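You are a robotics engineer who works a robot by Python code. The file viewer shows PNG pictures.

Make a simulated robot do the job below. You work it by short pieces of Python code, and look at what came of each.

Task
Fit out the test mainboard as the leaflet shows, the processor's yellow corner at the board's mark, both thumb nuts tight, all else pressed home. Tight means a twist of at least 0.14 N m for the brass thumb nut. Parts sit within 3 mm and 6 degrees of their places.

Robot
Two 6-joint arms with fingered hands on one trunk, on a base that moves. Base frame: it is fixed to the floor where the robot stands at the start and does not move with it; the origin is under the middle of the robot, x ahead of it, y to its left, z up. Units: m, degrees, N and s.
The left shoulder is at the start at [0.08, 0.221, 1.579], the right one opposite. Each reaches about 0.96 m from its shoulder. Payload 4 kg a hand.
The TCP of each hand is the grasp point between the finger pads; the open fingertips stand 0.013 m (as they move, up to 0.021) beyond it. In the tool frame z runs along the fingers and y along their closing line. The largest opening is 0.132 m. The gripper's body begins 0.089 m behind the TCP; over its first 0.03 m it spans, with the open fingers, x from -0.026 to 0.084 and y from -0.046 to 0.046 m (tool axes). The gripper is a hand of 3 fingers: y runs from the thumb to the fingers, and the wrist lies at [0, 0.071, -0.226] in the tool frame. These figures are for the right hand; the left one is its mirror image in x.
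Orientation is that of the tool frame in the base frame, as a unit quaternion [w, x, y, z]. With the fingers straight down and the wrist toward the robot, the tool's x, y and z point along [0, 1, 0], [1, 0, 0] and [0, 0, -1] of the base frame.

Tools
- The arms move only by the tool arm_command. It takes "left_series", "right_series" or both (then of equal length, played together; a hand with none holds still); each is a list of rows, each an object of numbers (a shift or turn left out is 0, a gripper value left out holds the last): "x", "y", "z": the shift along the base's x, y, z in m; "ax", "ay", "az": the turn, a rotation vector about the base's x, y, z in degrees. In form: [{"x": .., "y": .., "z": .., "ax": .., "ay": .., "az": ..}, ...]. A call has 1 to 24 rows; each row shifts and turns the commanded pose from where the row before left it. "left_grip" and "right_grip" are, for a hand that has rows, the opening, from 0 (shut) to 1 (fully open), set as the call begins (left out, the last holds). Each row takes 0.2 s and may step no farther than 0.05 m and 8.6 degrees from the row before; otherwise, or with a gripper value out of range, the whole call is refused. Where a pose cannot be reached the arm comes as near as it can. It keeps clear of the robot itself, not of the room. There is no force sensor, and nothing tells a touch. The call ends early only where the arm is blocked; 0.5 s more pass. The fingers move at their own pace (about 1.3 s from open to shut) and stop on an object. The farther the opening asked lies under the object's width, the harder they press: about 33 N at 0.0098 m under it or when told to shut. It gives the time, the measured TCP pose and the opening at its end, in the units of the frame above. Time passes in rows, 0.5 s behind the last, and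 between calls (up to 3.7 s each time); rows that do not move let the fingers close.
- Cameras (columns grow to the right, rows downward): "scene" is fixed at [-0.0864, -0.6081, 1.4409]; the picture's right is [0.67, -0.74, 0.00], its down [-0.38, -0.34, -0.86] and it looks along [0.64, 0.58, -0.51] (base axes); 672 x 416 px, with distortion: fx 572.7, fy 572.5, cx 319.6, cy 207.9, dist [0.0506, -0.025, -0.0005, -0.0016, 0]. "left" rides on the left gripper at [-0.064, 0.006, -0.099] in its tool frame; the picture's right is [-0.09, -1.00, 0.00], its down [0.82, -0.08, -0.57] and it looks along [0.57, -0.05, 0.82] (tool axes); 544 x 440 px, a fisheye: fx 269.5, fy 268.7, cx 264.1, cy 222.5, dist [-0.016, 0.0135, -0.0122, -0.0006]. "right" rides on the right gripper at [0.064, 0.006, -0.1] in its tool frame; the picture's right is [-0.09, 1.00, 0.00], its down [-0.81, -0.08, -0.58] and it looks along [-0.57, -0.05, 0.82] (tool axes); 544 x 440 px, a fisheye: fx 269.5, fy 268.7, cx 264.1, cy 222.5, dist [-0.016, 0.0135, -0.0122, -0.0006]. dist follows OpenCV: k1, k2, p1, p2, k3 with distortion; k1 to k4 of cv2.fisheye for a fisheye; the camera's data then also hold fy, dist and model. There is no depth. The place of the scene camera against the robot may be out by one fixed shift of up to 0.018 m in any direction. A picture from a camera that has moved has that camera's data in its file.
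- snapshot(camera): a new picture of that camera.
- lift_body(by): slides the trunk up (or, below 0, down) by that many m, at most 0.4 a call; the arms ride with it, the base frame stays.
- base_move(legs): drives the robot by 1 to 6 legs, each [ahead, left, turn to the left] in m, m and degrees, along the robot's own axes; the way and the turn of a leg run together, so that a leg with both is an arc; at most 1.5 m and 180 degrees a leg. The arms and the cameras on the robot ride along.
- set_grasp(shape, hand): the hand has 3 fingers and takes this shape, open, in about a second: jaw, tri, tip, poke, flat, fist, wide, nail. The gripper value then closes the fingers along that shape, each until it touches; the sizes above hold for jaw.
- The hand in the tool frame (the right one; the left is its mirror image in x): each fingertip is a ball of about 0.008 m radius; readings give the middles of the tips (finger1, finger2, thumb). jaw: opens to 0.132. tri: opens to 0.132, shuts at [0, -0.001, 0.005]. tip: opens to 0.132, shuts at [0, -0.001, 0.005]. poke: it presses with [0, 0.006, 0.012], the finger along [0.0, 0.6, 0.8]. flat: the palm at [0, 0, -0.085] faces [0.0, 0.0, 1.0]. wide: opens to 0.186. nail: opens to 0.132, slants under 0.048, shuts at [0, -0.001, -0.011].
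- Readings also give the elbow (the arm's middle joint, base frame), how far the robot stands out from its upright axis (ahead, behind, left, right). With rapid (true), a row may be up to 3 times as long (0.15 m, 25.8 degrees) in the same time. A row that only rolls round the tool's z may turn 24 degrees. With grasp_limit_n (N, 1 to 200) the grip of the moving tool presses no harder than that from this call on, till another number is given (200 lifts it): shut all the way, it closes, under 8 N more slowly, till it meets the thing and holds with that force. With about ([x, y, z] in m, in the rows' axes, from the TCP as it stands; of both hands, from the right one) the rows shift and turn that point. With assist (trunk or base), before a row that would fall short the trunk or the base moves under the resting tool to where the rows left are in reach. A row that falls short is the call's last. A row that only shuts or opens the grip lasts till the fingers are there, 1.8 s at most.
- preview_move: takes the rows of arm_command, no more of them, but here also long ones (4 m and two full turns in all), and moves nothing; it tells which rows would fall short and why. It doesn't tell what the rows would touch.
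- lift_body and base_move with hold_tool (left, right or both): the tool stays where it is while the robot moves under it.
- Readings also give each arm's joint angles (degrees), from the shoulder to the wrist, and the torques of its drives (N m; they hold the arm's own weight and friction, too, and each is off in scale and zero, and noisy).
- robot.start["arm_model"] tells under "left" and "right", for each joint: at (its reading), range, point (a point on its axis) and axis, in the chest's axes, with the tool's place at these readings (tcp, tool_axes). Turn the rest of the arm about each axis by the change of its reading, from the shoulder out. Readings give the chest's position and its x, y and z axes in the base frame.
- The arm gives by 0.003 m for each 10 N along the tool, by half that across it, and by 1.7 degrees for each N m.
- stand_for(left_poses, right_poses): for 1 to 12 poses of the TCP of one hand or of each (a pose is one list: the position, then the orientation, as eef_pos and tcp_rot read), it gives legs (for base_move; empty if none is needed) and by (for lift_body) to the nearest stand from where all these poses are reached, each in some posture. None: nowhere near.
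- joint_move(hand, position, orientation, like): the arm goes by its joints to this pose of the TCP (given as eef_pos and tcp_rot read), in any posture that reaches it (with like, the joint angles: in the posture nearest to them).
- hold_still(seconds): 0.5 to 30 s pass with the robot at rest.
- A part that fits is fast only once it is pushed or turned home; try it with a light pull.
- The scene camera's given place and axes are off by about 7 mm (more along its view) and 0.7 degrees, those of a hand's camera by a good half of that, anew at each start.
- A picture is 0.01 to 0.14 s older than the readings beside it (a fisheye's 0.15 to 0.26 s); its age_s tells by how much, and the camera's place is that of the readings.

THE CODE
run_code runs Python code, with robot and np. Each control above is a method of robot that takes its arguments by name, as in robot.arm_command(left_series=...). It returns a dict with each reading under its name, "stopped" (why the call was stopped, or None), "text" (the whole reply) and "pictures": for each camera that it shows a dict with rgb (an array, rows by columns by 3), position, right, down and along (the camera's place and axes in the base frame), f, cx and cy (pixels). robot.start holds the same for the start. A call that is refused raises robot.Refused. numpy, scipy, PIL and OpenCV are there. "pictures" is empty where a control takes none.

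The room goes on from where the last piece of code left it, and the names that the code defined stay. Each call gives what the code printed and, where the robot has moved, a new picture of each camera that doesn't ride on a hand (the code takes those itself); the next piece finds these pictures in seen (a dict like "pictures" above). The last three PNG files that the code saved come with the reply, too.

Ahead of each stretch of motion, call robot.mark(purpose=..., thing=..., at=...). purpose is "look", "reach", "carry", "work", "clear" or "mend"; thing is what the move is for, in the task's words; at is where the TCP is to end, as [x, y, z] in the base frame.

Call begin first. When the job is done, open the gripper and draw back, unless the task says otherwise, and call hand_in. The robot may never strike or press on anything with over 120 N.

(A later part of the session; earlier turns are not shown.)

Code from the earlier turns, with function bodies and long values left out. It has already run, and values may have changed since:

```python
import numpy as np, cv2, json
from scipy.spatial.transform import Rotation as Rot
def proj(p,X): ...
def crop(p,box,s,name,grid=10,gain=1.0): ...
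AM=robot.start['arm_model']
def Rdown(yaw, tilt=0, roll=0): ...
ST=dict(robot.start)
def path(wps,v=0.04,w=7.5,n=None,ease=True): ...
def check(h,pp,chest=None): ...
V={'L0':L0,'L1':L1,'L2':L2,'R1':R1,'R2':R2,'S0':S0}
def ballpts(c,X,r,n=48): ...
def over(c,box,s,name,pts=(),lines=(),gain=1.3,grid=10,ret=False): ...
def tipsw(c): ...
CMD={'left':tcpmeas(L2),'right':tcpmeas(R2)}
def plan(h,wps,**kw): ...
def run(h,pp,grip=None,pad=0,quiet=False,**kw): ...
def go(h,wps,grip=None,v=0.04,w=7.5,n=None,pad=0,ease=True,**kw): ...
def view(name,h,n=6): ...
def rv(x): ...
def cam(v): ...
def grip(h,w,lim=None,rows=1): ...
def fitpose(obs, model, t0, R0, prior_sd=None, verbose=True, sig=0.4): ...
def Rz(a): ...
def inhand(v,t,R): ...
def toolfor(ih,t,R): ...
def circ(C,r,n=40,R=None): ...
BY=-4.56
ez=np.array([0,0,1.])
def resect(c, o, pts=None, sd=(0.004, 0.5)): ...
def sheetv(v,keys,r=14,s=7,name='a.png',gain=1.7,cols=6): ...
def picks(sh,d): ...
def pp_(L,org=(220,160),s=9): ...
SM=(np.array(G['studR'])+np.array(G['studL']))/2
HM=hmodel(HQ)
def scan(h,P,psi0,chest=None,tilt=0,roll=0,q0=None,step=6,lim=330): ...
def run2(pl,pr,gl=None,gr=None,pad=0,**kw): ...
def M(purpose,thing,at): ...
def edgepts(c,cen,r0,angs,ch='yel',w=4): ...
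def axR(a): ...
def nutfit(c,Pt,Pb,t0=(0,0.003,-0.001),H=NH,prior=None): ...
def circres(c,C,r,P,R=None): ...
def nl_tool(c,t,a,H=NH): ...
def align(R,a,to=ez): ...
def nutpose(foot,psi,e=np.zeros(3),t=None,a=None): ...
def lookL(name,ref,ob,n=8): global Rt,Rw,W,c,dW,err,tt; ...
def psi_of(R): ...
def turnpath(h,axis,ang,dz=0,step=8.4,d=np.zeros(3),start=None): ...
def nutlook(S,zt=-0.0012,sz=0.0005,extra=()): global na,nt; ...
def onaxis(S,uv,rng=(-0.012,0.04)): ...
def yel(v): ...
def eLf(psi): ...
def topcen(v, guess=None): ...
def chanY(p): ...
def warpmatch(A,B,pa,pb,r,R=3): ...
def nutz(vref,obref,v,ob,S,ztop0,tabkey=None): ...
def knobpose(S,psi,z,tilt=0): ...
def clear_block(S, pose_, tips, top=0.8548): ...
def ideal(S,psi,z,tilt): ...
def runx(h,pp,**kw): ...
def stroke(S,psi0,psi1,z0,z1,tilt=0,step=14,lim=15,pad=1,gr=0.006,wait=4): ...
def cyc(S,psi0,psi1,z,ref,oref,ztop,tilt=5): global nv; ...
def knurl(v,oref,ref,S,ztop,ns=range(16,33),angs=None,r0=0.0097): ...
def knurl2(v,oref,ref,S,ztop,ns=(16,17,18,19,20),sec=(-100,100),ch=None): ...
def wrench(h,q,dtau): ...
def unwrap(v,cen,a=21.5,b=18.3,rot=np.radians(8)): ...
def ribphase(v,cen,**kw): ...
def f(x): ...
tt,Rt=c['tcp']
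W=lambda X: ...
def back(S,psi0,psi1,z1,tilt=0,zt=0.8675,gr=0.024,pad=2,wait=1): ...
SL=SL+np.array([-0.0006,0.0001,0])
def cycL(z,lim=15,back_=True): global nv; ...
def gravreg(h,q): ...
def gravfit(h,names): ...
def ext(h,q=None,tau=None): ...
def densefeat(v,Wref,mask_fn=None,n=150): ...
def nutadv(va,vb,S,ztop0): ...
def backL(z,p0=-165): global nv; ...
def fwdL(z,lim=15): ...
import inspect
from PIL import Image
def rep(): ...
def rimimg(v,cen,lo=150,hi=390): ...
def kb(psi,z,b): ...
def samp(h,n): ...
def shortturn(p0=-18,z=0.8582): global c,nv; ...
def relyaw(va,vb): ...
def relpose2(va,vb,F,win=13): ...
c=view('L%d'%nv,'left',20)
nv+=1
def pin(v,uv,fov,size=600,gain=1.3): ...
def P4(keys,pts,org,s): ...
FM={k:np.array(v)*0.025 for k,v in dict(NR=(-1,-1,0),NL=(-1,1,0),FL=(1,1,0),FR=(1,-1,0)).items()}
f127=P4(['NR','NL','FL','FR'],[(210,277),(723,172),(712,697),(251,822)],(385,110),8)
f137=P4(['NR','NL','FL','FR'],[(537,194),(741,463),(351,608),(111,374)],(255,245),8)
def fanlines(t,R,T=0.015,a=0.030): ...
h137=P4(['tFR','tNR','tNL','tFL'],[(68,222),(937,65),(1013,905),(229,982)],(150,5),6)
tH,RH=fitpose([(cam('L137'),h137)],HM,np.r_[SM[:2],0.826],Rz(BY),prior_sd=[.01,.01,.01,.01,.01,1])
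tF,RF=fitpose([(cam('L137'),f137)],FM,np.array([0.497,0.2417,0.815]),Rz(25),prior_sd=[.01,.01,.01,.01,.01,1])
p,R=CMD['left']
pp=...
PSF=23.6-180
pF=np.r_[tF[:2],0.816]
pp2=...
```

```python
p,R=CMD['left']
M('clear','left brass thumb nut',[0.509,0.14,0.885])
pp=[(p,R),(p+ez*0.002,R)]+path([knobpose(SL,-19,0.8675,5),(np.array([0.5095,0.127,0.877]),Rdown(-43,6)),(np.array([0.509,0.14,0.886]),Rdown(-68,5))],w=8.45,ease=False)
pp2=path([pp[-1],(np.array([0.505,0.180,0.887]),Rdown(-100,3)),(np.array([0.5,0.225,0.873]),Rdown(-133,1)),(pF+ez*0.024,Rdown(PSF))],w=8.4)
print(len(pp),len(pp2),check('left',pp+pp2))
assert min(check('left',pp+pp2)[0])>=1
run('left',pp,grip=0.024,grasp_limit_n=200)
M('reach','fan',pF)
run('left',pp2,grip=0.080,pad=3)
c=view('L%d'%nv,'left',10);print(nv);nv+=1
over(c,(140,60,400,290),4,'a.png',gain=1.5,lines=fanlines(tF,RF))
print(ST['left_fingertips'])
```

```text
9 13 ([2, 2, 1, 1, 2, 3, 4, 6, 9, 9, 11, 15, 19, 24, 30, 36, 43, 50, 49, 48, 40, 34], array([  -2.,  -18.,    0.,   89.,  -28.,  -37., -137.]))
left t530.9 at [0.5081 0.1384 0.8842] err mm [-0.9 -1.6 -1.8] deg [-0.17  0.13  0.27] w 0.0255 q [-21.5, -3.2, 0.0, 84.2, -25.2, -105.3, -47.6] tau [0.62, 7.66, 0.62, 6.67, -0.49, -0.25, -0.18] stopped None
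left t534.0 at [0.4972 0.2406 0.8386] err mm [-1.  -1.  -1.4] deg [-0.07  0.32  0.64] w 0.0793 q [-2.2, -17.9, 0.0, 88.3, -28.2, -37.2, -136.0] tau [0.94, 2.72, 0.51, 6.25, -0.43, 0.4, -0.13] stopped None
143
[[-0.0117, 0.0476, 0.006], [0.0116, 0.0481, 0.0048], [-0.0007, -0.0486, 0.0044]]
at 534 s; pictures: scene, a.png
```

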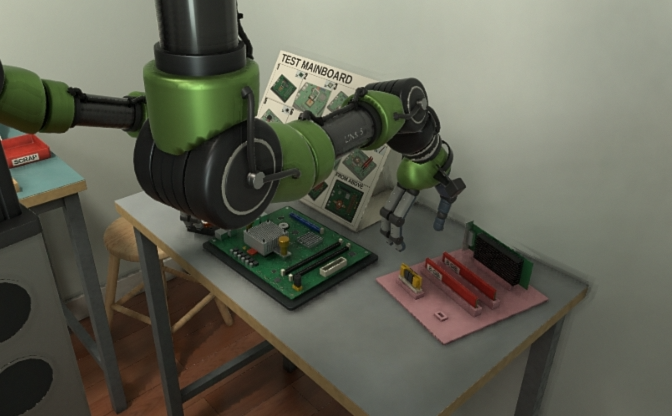

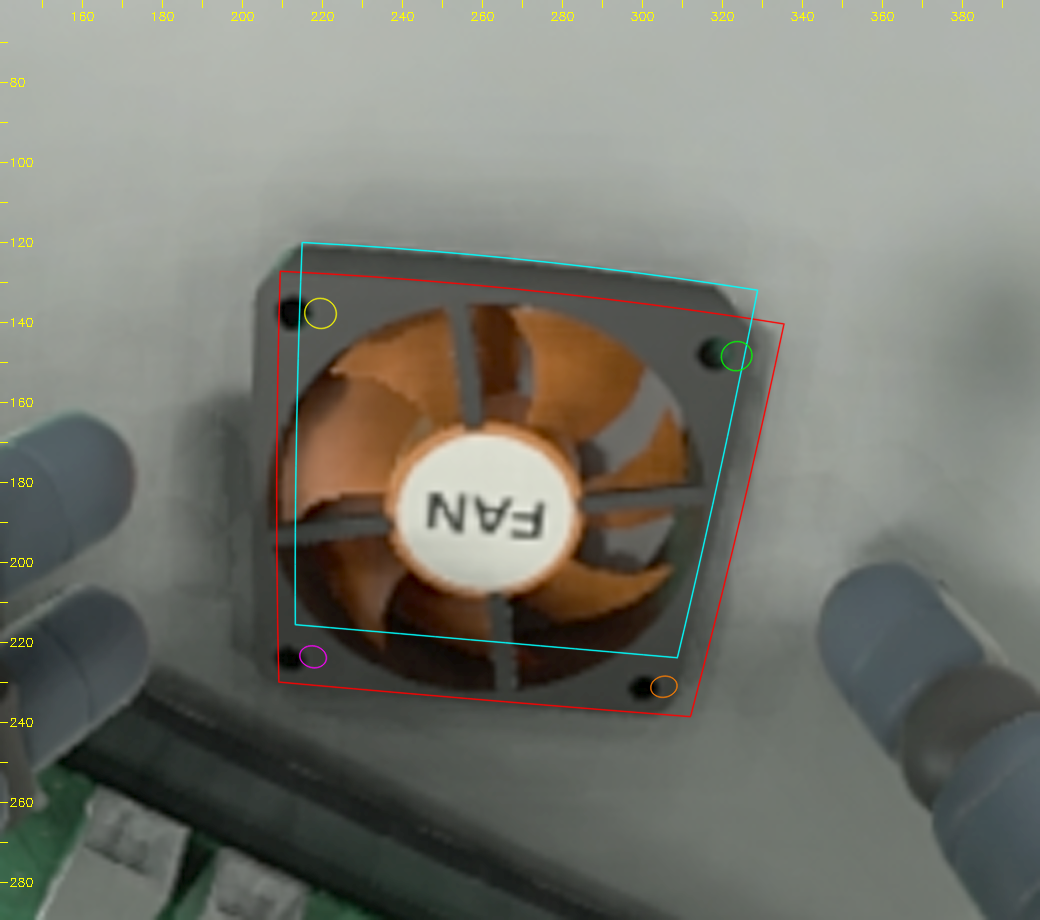

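```python
def blob(c_,uv,r=5.5):
    g=c_['rgb'].astype(np.float32).mean(2);uv=np.array(uv,float)
    for it in range(4):
        xs=np.arange(-r,r+.01,.25);X,Y=np.meshgrid(xs,xs);v=cv2.remap(g,(X+uv[0]).astype(np.float32),(Y+uv[1]).astype(np.float32),cv2.INTER_CUBIC);rr=np.hypot(X,Y)
        bg=np.percentile(v[(rr>r-1)&(rr<=r)],30);lo=v.min();w=np.clip((bg-v)/(bg-lo)-0.12,0,0.3)*(rr<=r);uv=uv+[(w*X).sum()/w.sum(),(w*Y).sum()/w.sum()]
    return uv
f143={k:blob(c,uv) for k,uv in P4(['NL','FL','FR','NR'],[(292,312),(713,353),(642,688),(290,657)],(140,60),4).items()};print(f143)
tF,RF=fitpose([(c,f143)],FM,tF,RF,prior_sd=[.01,.01,.01,.004,.004,1]);tt,Rt=c['tcp']
print('in tool',(Rt.T@(tF-tt)*1e3).round(1),'tcp',tt)
over(c,(130,100,400,290),4,'a.png',gain=1.5,lines=fanlines(tF,RF)+[ballpts(c,tt+Rt@np.array(t_),r_) for t_,r_ in zip(ST['left_fingertips'],(0.0085,0.0085,0.010))] if False else fanlines(tF,RF))
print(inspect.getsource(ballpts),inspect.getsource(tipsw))
```

```text
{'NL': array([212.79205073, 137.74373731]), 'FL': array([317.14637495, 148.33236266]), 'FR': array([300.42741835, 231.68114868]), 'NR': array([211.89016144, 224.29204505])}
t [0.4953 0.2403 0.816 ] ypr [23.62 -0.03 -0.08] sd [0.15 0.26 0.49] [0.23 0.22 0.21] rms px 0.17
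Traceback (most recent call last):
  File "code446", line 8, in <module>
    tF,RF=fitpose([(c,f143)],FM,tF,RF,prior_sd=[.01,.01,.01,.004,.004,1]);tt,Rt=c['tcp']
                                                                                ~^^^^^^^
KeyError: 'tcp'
at 534 s; pictures: none, as the robot has not moved
```

```python
c=cam('L143')
tF,RF=fitpose([(c,f143)],FM,tF,RF,prior_sd=[.01,.01,.01,.004,.004,1]);tt,Rt=c['tcp']
print('in tool',(Rt.T@(tF-tt)*1e3).round(1),'tcp',tt,psi_of(Rt))
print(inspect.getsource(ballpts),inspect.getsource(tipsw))
def ball(c_,C,r):
    a=C-c_['position'];a/=np.linalg.norm(a);u=np.cross(a,[0.3,0.5,0.1]);u/=np.linalg.norm(u);return circ(C,r,30,np.c_[u,np.cross(a,u),a])
def balls(c_,h):
    tt,Rt=c_['tcp'];return [ball(c_,tt+Rt@np.array(t_),r_) for t_,r_ in zip(c_['st'][h+'_fingertips'],(0.0085,0.0085,0.010))]
over(c,(130,100,400,290),4,'a.png',gain=1.5,lines=fanlines(tF,RF)+balls(c,'left'));
```

```text
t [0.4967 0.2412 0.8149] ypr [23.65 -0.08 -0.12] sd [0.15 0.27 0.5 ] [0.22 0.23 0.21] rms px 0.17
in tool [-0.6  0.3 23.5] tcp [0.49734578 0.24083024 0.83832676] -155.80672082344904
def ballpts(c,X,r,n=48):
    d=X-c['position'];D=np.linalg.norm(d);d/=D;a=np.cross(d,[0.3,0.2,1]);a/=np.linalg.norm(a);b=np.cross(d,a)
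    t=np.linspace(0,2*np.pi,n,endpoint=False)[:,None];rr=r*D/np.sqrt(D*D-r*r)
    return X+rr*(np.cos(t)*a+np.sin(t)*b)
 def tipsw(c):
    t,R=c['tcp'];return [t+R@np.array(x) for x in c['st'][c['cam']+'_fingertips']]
at 534 s; pictures: a.png
```

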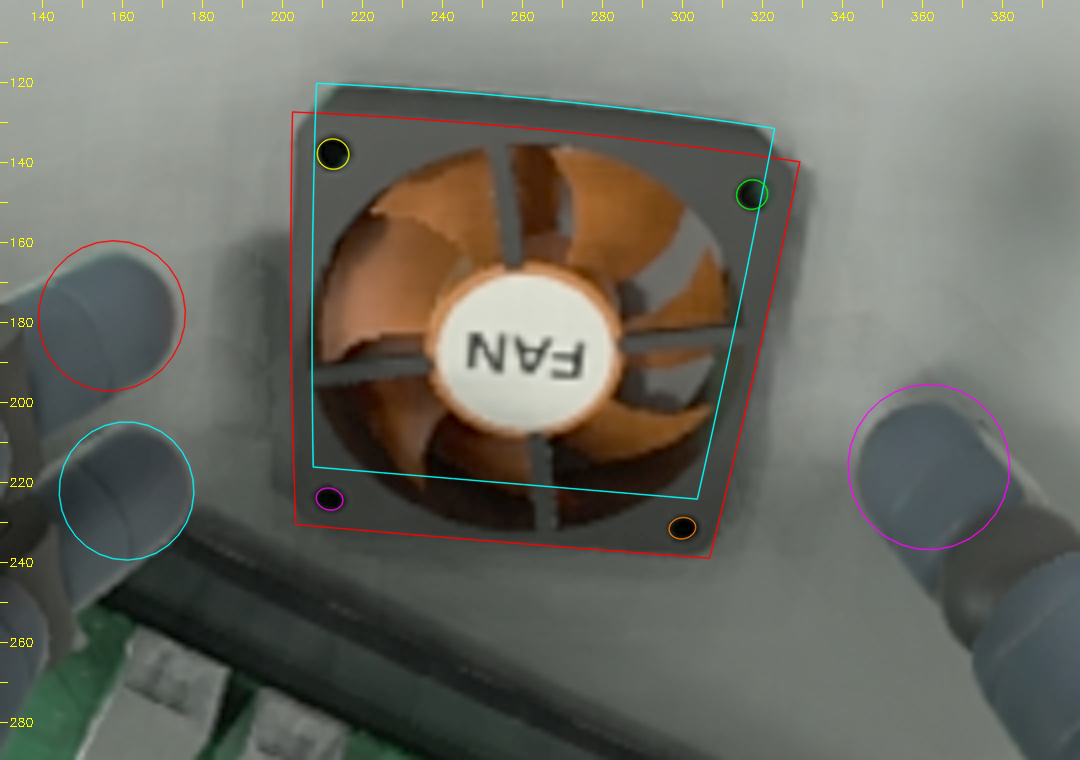

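```python
p,R=CMD['left'];d=Rt@np.array([-0.0006,0.0003,0.0238])
M('reach','fan',p+d)
go('left',[(p+d,R)],grip=0.068,n=3,pad=1)
print(ext('left')[0],ST['left_fingertips'])
grip('left',0.046,rows=3)
view('L%d'%nv,'left',10);c=cam('L%d'%nv);print(nv);nv+=1;tt,Rt=c['tcp']
def fanfit(c_,t0,R0,sd=(.005,.005,.005,.05,.05,.1),keys=FM):
    ob={k:blob(c_,proj(c_,(t0+R0@FM[k])[None])[0],6.5) for k in keys}
    return fitpose([(c_,ob)],FM,t0,R0,prior_sd=sd)+(ob,)
tF,RF,ob=fanfit(c,tF,RF);print('in tool',(Rt.T@(tF-tt)*1e3).round(1),ext('left')[0])
over(c,(150,110,380,290),4,'a.png',gain=1.5,lines=fanlines(tF,RF,T=0.014)+balls(c,'left'));
```

```text
left t535.2 at [0.4974 0.2411 0.815 ] err mm [-0.2 -0.9 -1.2] deg [-0.07  0.32  0.64] w 0.0673 q [-2.0, -16.2, 0.0, 82.6, -30.9, -33.6, -132.7] tau [1.02, 3.31, 0.55, 5.25, -0.47, 0.41, -0.09] stopped None
[ 1.58  0.27 -3.76  0.09 -0.09  0.07] [[-0.012, 0.042, 0.0045], [0.0113, 0.0408, 0.0044], [-0.0006, -0.0432, 0.0044]]
left t536.6 w 0.0545 tips [[-0.0116, 0.036, 0.0054], [0.0118, 0.0366, 0.0048], [0.0, -0.0342, 0.0028]] at [0.4971, 0.241, 0.8145] stopped None
144
t [0.4958 0.2399 0.8167] ypr [24.1  -1.31  0.08] sd [0.13 0.21 0.34] [0.47 0.55 0.23] rms px 0.16
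in tool [ 0.3  1.7 -1.6] [-0.26 -0.34  0.82  0.01 -0.09 -0.09]
at 537 s; pictures: scene, a.png
```

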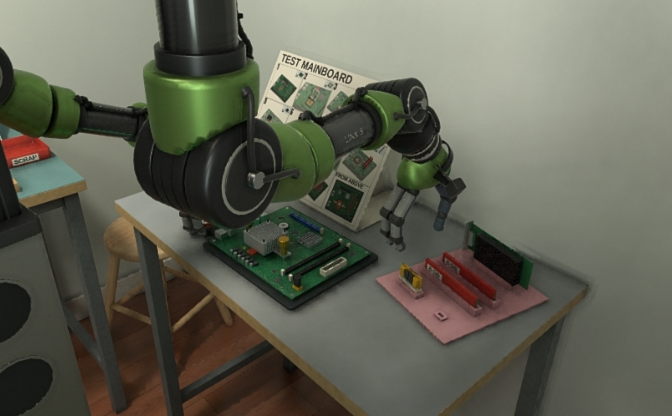

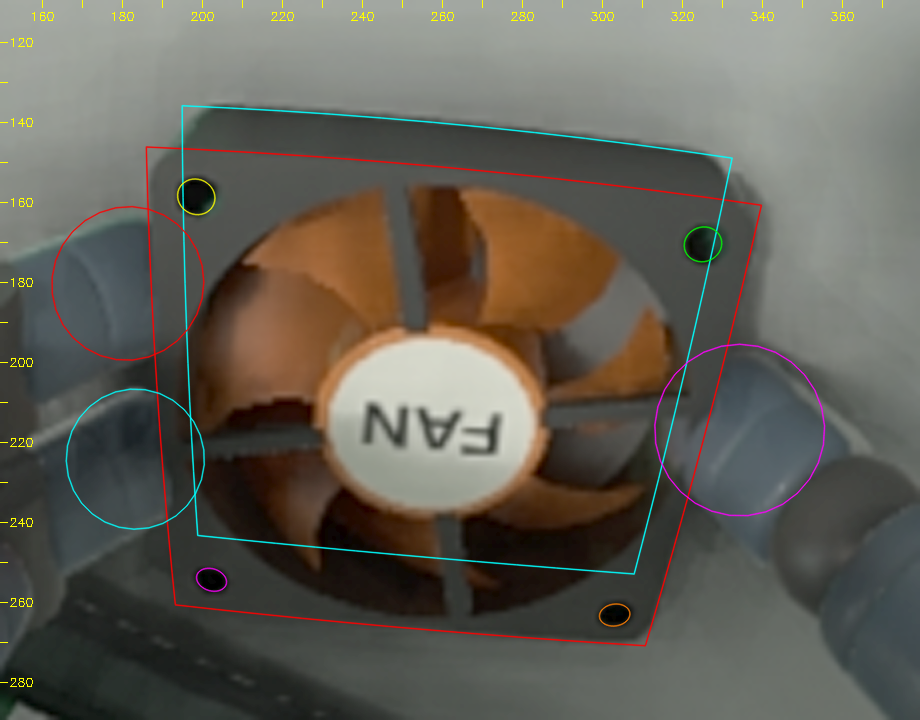

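```python
ihF=inhand('L144',tF,RF);TFAN=0.014
tS=np.r_[tH[:2],0.8546+TFAN];RS=Rz(-4.53)
pS,RtS=toolfor(ihF,tS,RS);print(pS,psi_of(RtS))
p,R=CMD['left'];e0=np.array([-0.0005,-0.001,-0.0015])
M('carry','fan',pS)
hv=(pS-e0+ez*0.026,RtS)
pp=plan('left',[(p+ez*0.02,R),(p+[0.001,-0.012,0.066],Rdown(-162)),(hv[0]+[-0.003,0.075,0.004],Rdown(-174)),hv],v=0.035)
ms=check('left',pp);print(len(pp),ms);assert min(ms[0])>=3
run('left',pp,pad=3)
view('L%d'%nv,'left',14);c=cam('L%d'%nv);print(nv);nv+=1;tt,Rt=c['tcp']
tF,RF,ob=fanfit(c,tt+Rt@ihF[0],Rt@ihF[1]);print('in tool',(Rt.T@(tF-tt)*1e3).round(1))
def hslines(t,R): return [circ(t+R@(HM[k]-ez*z_),0.0015) for k in('pFR','pNR','pNL','pFL') for z_ in(0,0.0048)]+[[t+R@HM[k] for k in('tFR','tNR','tNL','tFL','tFR')]]
over(c,(150,60,380,290),4,'a.png',gain=1.5,lines=fanlines(tF,RF,T=0.014)+hslines(tH,RH));
crop(c,(0,0,544,440),2,'b.png',grid=20,gain=1.3)
```

```text
[0.51018411 0.07176479 0.86696174] 175.58828557582459
9 ([38, 35, 27, 25, 27, 27, 28, 28, 27], array([ -31.,  -13.,    0.,   95.,  -21.,  -49., -144.]))
left t538.9 at [0.5106 0.07   0.893 ] err mm [-0.1 -2.8 -1.5] deg [0.24 0.47 0.6 ] w 0.0545 q [-30.9, -13.1, 0.0, 94.5, -22.2, -48.8, -142.9] tau [1.78, 5.17, 0.38, 7.42, -0.33, 0.54, -0.21] stopped None
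145
t [0.5091 0.0702 0.8943] ypr [-4.03  0.82  0.33] sd [0.1  0.2  0.31] [0.4  0.51 0.21] rms px 0.03
in tool [ 0.2  1.4 -1.7]
at 539 s; pictures: scene, a.png, b.png
```

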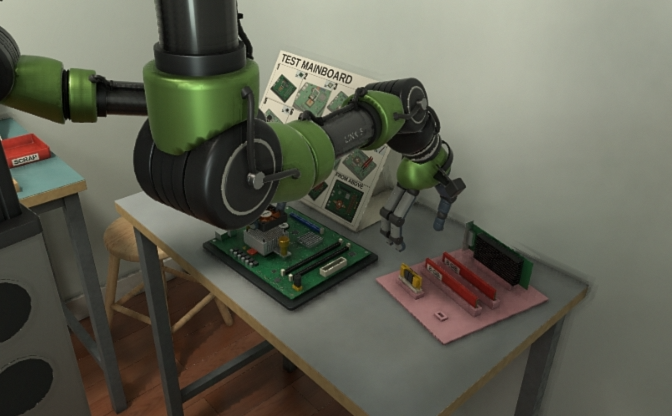

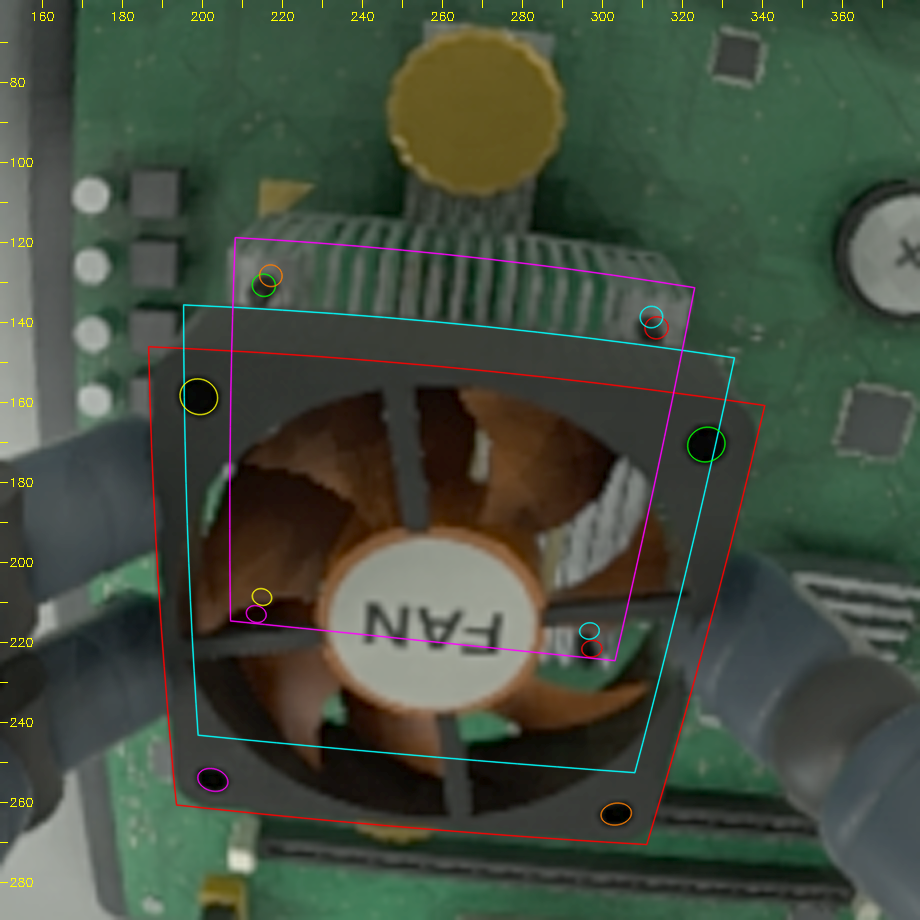

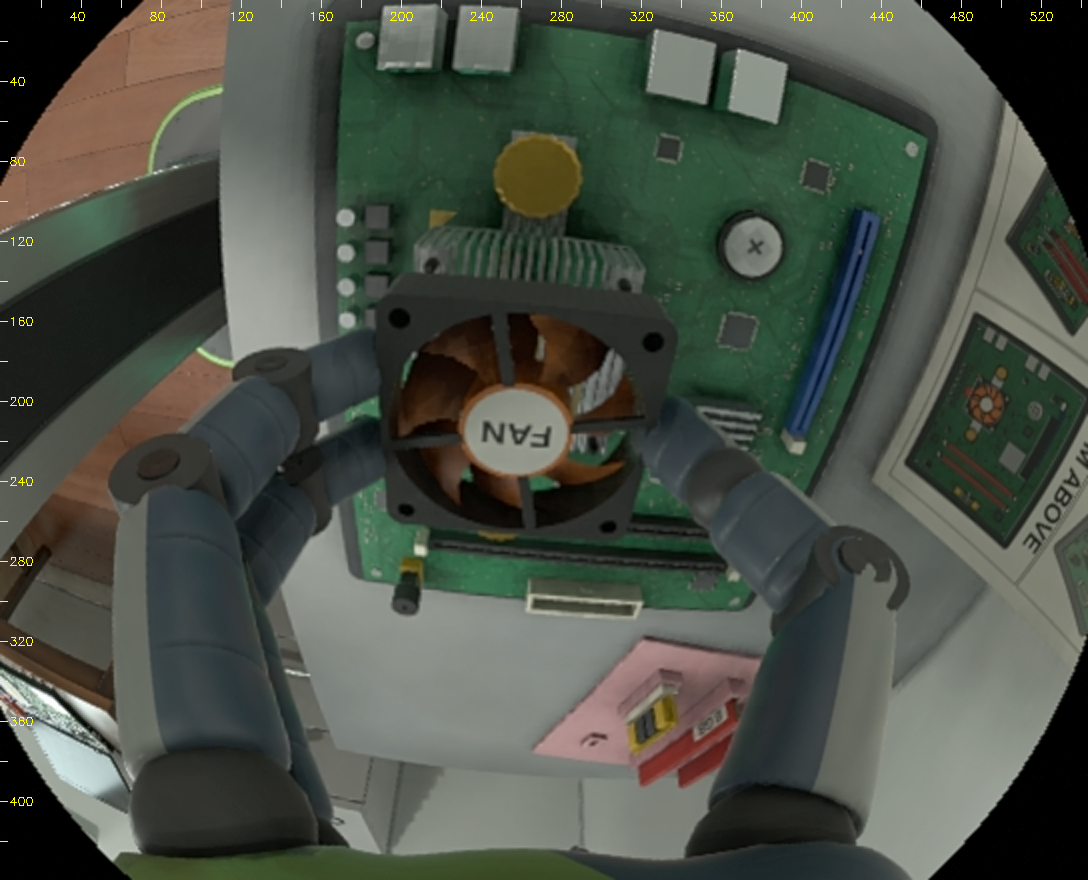

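```python
def zooms(c_,cens,r=12,s=14,name='a.png',gain=1.8,lines=(),cols=3):
    ims=[];orgs=[]
    for uv in cens:
        x0,y0=int(round(uv[0]))-r,int(round(uv[1]))-r;ims.append(over(c_,(x0,y0,x0+2*r,y0+2*r),s,name,gain=gain,lines=lines,grid=5));i=len(ims)-1;orgs.append((x0-2*r*(i%cols),y0-2*r*(i//cols)))
    while len(ims)%cols: ims.append(np.zeros_like(ims[0]))
    Image.fromarray(np.vstack([np.hstack(ims[i:i+cols]) for i in range(0,len(ims),cols)])).save(name);return orgs
og=zooms(c,[(215,129),(313,140),(297,219)],s=16);print(og)
s145=sheetv('L145',['r1n','r2n','r1f','r2f','cA','cB','sNR','sFR','sNL','sFL','cC','cD','cE','pp','coin'],name='b.png')
```

```text
[(203, 117), (277, 128), (237, 207)]
at 539 s; pictures: a.png, b.png
```

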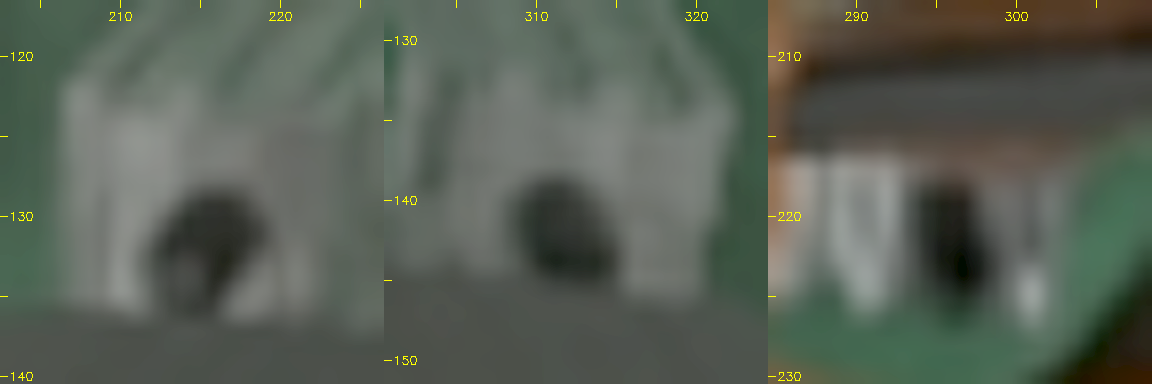

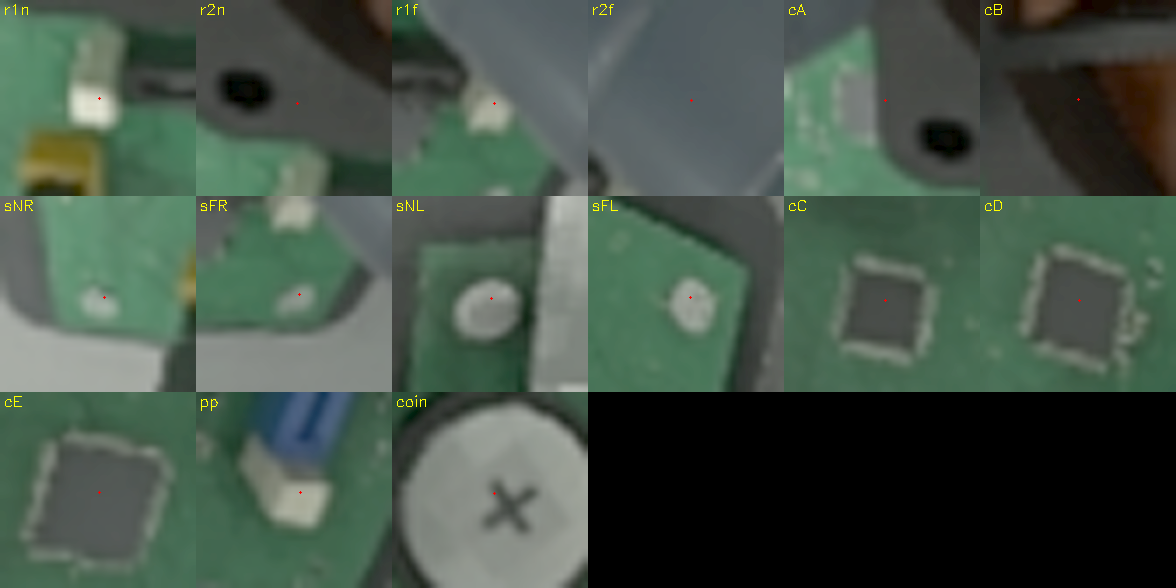

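```python
o145=picks(s145,dict(r1n=(94,104),r1f=(488,112),sNR=(99,302),sFR=(296,299),sNL=(487,309),sFL=(692,304),cC=(885,311),cD=(1077,309),cE=(97,501),pp=(299,502)))
W,Rw=resect(c,o145)
HP=dict(HM);HP.update({'b'+k[1:]:HM[k]-ez*0.0047 for k in('pFR','pNR','pNL','pFL')})
h145=dict(bNL=(216.0,131.5),pNL=(214.4,133.7),bFL=(311.3,141.3),pFL=(312.5,143.0),pFR=(296.5,223.2),bFR=(295.7,219.8),tNL=(206.7,121.5),tFL=(322.3,133.8))
tH2,RH2=fitpose([(c,h145)],HP,W(np.r_[tH[:2],0.826]),Rw@Rz(-4.53),prior_sd=[.01,.01,.0003,.002,.002,1])
print({k:(proj(c,(tH2+RH2@HP[k])[None])[0]-h145[k]).round(1).tolist() for k in h145})
tHm=tt+Rw.T@(tH2-W(tt));print('heat sink in map',tHm,np.degrees(Rot.from_matrix(Rw.T@RH2).as_rotvec()))
def fanrel(tF,RF,tH2,RH2):
    b=tF-RF@ez*TFAN;r=RH2.T@(b-tH2)-ez*0.02876;a=np.degrees(Rot.from_matrix(RH2.T@RF).as_rotvec());print('fan bottom rel block top mm',(r*1e3).round(2),'rot',a.round(2));return r,a
r_,a_=fanrel(tF,RF,tH2,RH2)
```

```text
t [0.51   0.0694 0.8931] ypr [-0.06 -0.07  0.02] sd [0.31 0.28 0.29] [0.14 0.18 0.07] rms px 0.20
world seen shifted by mm [-0.41 -0.85  0.5 ] {'r1n': [0.2, 0.1], 'r1f': [0.3, -0.1], 'sNR': [0.3, -0.0], 'sFR': [-0.1, 0.3], 'sNL': [-0.0, -0.5], 'sFL': [-0.2, 0.2], 'cC': [-0.3, -0.3], 'cD': [0.2, 0.1], 'cE': [-0.1, 0.2], 'pp': [-0.2, 0.0]}
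t [0.508  0.0704 0.8264] ypr [-4.38 -0.05  0.03] sd [0.12 0.15 0.26] [0.11 0.12 0.17] rms px 0.31
{'bNL': [-0.1, -0.4], 'pNL': [-0.3, -0.2], 'bFL': [-0.0, -0.1], 'pFL': [-0.0, 0.9], 'pFR': [0.1, 0.8], 'bFR': [0.4, -0.2], 'tNL': [0.3, 0.1], 'tFL': [-0.2, -0.1]}
heat sink in map [0.50836164 0.07121197 0.8259098 ] [ 0.00738659  0.01728038 -4.31988871]
fan bottom rel block top mm [ 0.89 -0.   25.13] rot [0.3  0.88 0.35]
at 539 s; pictures: none, as the robot has not moved
```

```python
def fanmove(r,a,zrel,n=3,pad=3,k=1.0):
    p,R=CMD['left'];b=p+R@(ihF[0]-ihF[1]@ez*TFAN);Q=rv(-np.radians(RS@a)*k);d=RS@(np.array([0,0,zrel])-r)
    tgt=(b+Q@(p-b)+d,Q@R);mid=(tgt[0]-np.r_[0,0,d[2]]*0.5,tgt[1])
    go('left',[mid,tgt],n=n,pad=pad)
def fanlook():
    global c,nv,tF,RF,tt,Rt,ihF,r_,a_
    v='L%d'%nv;nv+=1;lookL(v,'L145',o145,n=14)
    tF,RF,ob=fanfit(c,tt+Rt@ihF[0],Rt@ihF[1]);ihF=inhand(v,tF,RF);print('in tool',(ihF[0]*1e3).round(1))
    r_,a_=fanrel(tF,RF,W(tHm),Rw@Rz(-4.38))
    over(c,(150,80,380,290),4,'a.png',gain=1.6,lines=fanlines(tF,RF,T=0.014)+hslines(W(tHm),Rw@Rz(-4.38))[-1:])
ihF=inhand('L145',tF,RF)
fanmove(r_,a_,0.007)
fanlook()
```

```text
left t540.2 at [0.5106 0.0715 0.8739] err mm [ 1.  -1.4 -2.5] deg [0.16 0.44 0.63] w 0.0545 q [-30.8, -13.0, 0.0, 91.0, -23.5, -44.7, -141.3] tau [0.93, 4.97, 0.3, 7.06, -0.4, 0.46, -0.19] stopped None
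L146 n 9 max res 1.0 err [ 1.45 -0.93 -2.03] tips [[-0.0116, 0.036, 0.0054], [0.0118, 0.0366, 0.0048], [0.0, -0.0342, 0.0028]]
t [0.509  0.0713 0.8756] ypr [-4.44 -0.05  0.05] sd [0.1  0.2  0.31] [0.41 0.51 0.21] rms px 0.04
in tool [ 0.2  1.4 -1.7]
fan bottom rel block top mm [1.21 0.77 7.37] rot [-0.12  0.1  -0.05]
at 540 s; pictures: scene, a.png
```

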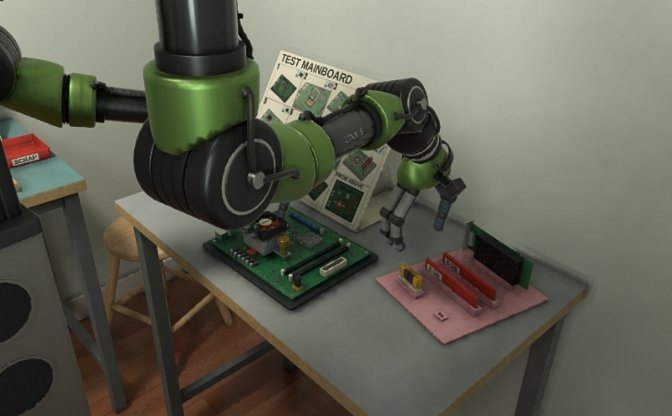

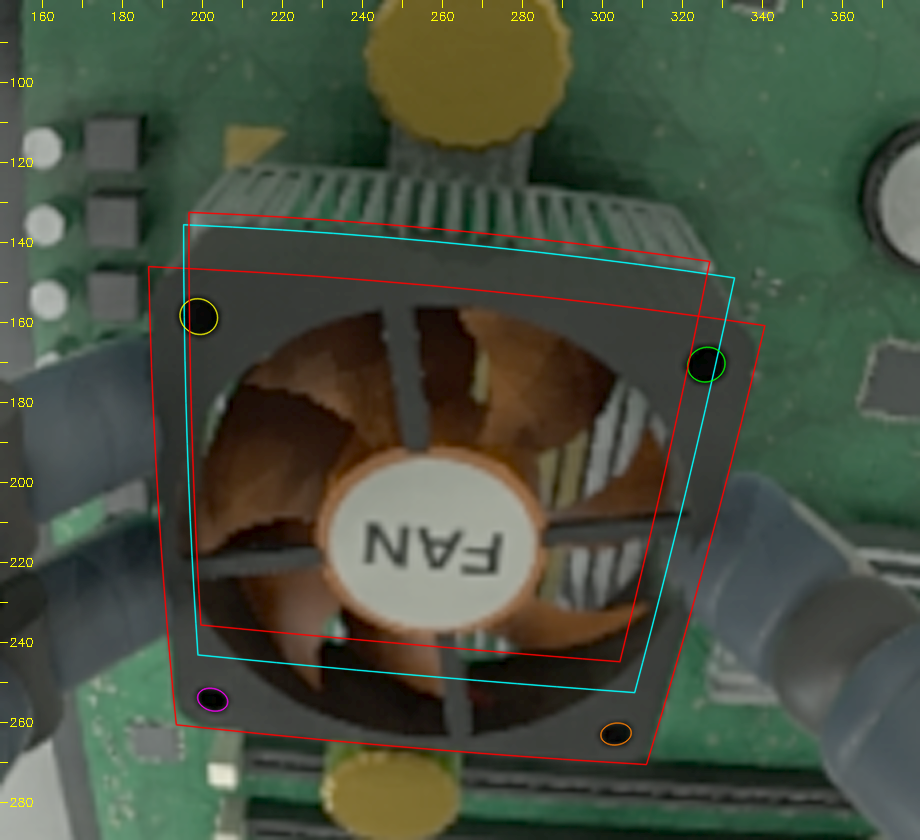

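```python
p,R=CMD['left'];d=RS@np.array([-0.0013,-0.0008,0])
run('left',[(p,R),(p+d-ez*0.0008,R),(p+d-ez*0.002,R)],pad=3)
fanlook();print(ext('left')[0])
```

```text
left t541.3 at [0.5077 0.0711 0.8728] err mm [-0.6 -1.1 -1.6] deg [0.16 0.44 0.63] w 0.0545 q [-31.0, -13.1, 0.0, 91.0, -23.7, -44.6, -141.0] tau [1.62, 4.05, 0.66, 5.99, -0.25, 0.03, -0.24] stopped None
L147 n 9 max res 0.5 err [ 0.87 -0.41 -1.16] tips [[-0.0116, 0.036, 0.0054], [0.0118, 0.0366, 0.0048], [0.0, -0.0342, 0.0028]]
t [0.507  0.071  0.8746] ypr [-4.55  0.05  0.25] sd [0.1  0.2  0.31] [0.4  0.51 0.21] rms px 0.02
in tool [ 0.2  1.3 -1.8]
fan bottom rel block top mm [-0.55  0.46  6.31] rot [ 0.09  0.12 -0.19]
[-0.66  0.84 -0.75 -0.1   0.1  -0.03]
at 541 s; pictures: scene, a.png
```

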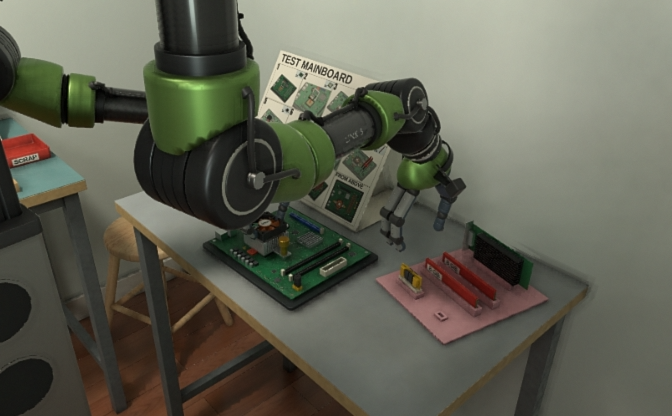

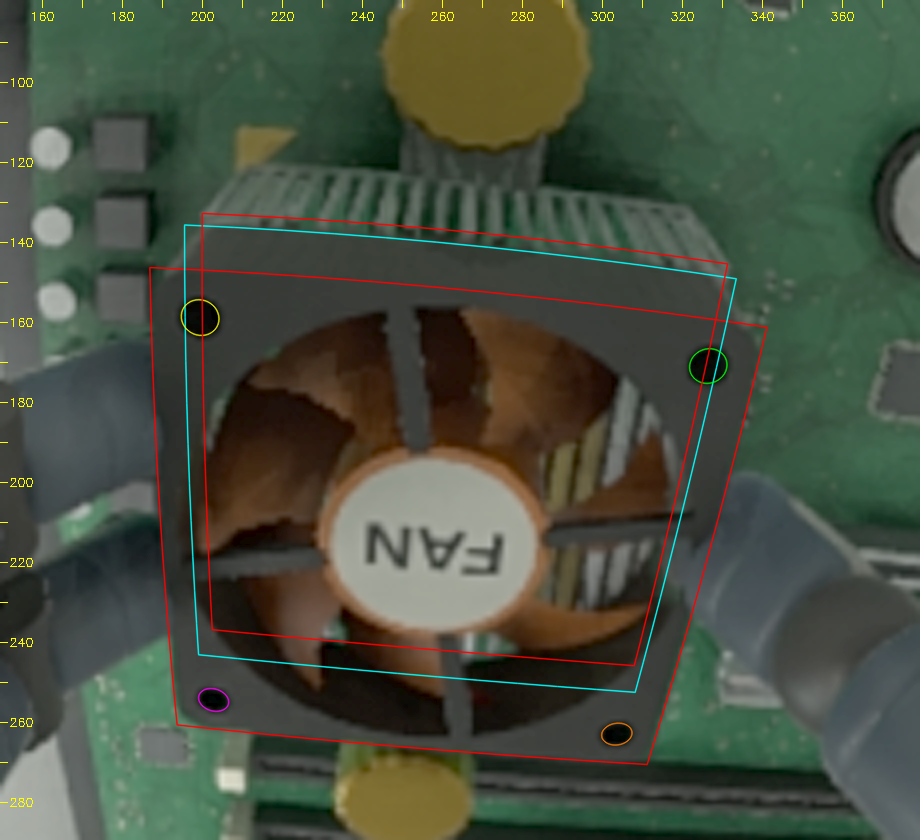

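```python
M('work','fan',pS)
p,R=CMD['left'];d=RS@np.array([0.0002,-0.0004,0])
run('left',[(p,R),(p+d-ez*0.0015,R),(p+d-ez*0.003,R),(p+d-ez*0.0045,R)],pad=3)
fanlook();print(ext('left')[0])
```

```text
left t542.6 at [0.509  0.0707 0.8677] err mm [ 0.6 -1.1 -2.2] deg [0.16 0.44 0.63] w 0.0545 q [-31.1, -12.7, 0.0, 89.7, -24.1, -43.9, -140.5] tau [0.71, 4.76, 0.6, 6.23, -0.08, 0.51, 0.0] stopped None
L148 n 7 max res 0.8 err [ 1.04 -0.72 -1.68] tips [[-0.0116, 0.036, 0.0054], [0.0118, 0.0366, 0.0048], [0.0, -0.0342, 0.0028]]
t [0.5082 0.0707 0.8693] ypr [-4.42  0.17  0.11] sd [0.1  0.2  0.31] [0.4  0.51 0.2 ] rms px 0.01
in tool [ 0.2  1.3 -1.8]
fan bottom rel block top mm [-0.27 -0.23  1.33] rot [-0.04  0.34 -0.03]
[-0.28 -1.51 -1.77 -0.04 -0.09  0.02]
at 543 s; pictures: scene, a.png
```

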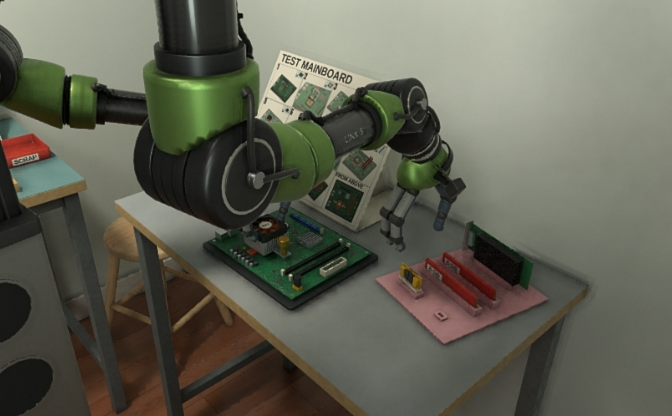

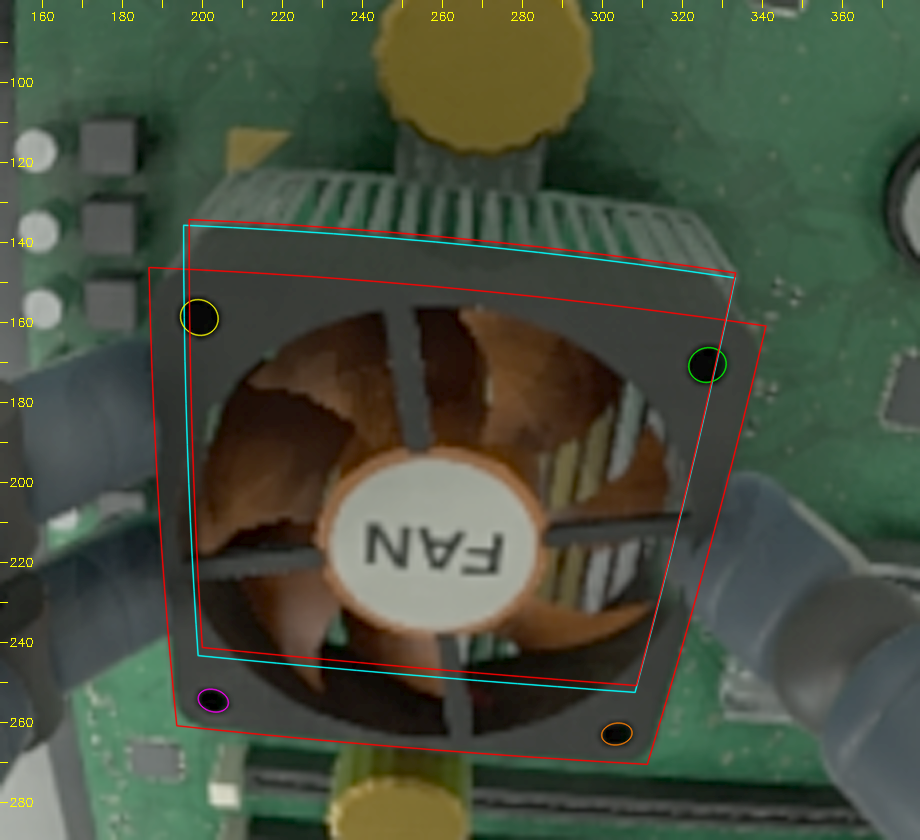

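```python
p,R=CMD['left']
run('left',[(p,R),(p-ez*0.003,R),(p-ez*0.006,R),(p-ez*0.009,R)],pad=4)
fanlook();print(ext('left')[0])
```

```text
left t544.1 at [0.5094 0.0713 0.8667] err mm [ 1.  -0.5  5.8] deg [0.16 0.44 0.63] w 0.0544 q [-31.0, -12.4, 0.0, 89.1, -24.0, -43.6, -140.5] tau [0.22, 1.29, 0.94, 0.23, 0.86, 0.39, 0.24] stopped None
L149 n 7 max res 0.9 err [ 1.9  -0.84  6.13] tips [[-0.0121, 0.0375, 0.0052], [0.0125, 0.0374, 0.0053], [0.0, -0.0342, 0.0028]]
t [0.5074 0.0714 0.8704] ypr [-4.39  0.04  0.22] sd [0.1  0.19 0.31] [0.39 0.5  0.2 ] rms px 0.04
in tool [-0.1  1.9 -3.1]
fan bottom rel block top mm [ 0.1  -0.04  1.44] rot [-0.02  0.24 -0.04]
[ 2.250e+00 -4.750e+00 -2.042e+01 -7.000e-02  2.000e-02 -2.000e-02]
at 544 s; pictures: scene, a.png
```

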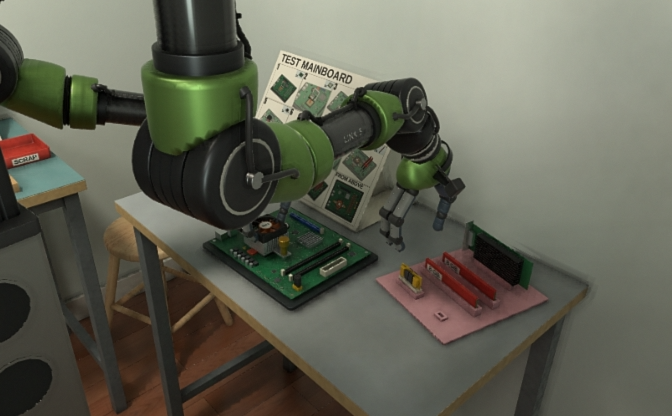

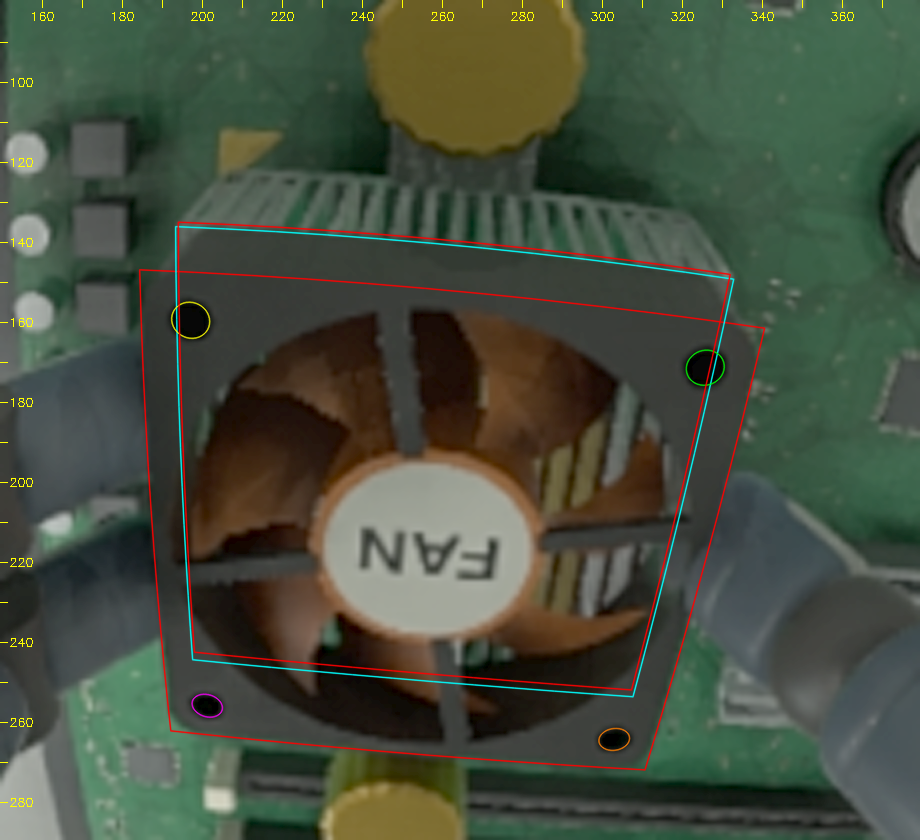

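```python
TFAN=0.015
p,R=CMD['left']
run('left',[(p,R),(p+ez*0.005,R),(p+ez*0.009,R),(p+ez*0.0115,R)],pad=3)
fanlook();print(ext('left')[0])
```

```text
left t545.4 at [0.5102 0.0712 0.8674] err mm [ 1.8 -0.6 -5. ] deg [0.17 0.6  0.63] w 0.0544 q [-31.2, -12.9, 0.0, 90.0, -24.2, -44.1, -140.3] tau [-0.23, 5.21, 0.44, 7.66, 0.13, 0.33, 0.02] stopped None
L150 n 7 max res 1.0 err [ 1.33 -0.62 -3.87] tips [[-0.0122, 0.036, 0.0057], [0.0113, 0.0357, 0.0051], [0.0, -0.0342, 0.0028]]
t [0.5083 0.0707 0.8696] ypr [-4.46  0.07  0.12] sd [0.1  0.2  0.31] [0.41 0.51 0.21] rms px 0.05
in tool [ 0.   1.3 -1.7]
fan bottom rel block top mm [0.06 0.02 0.54] rot [-0.09  0.27 -0.11]
[-3.45 -2.42  4.22  0.08 -0.08  0.01]
at 545 s; pictures: scene, a.png
```

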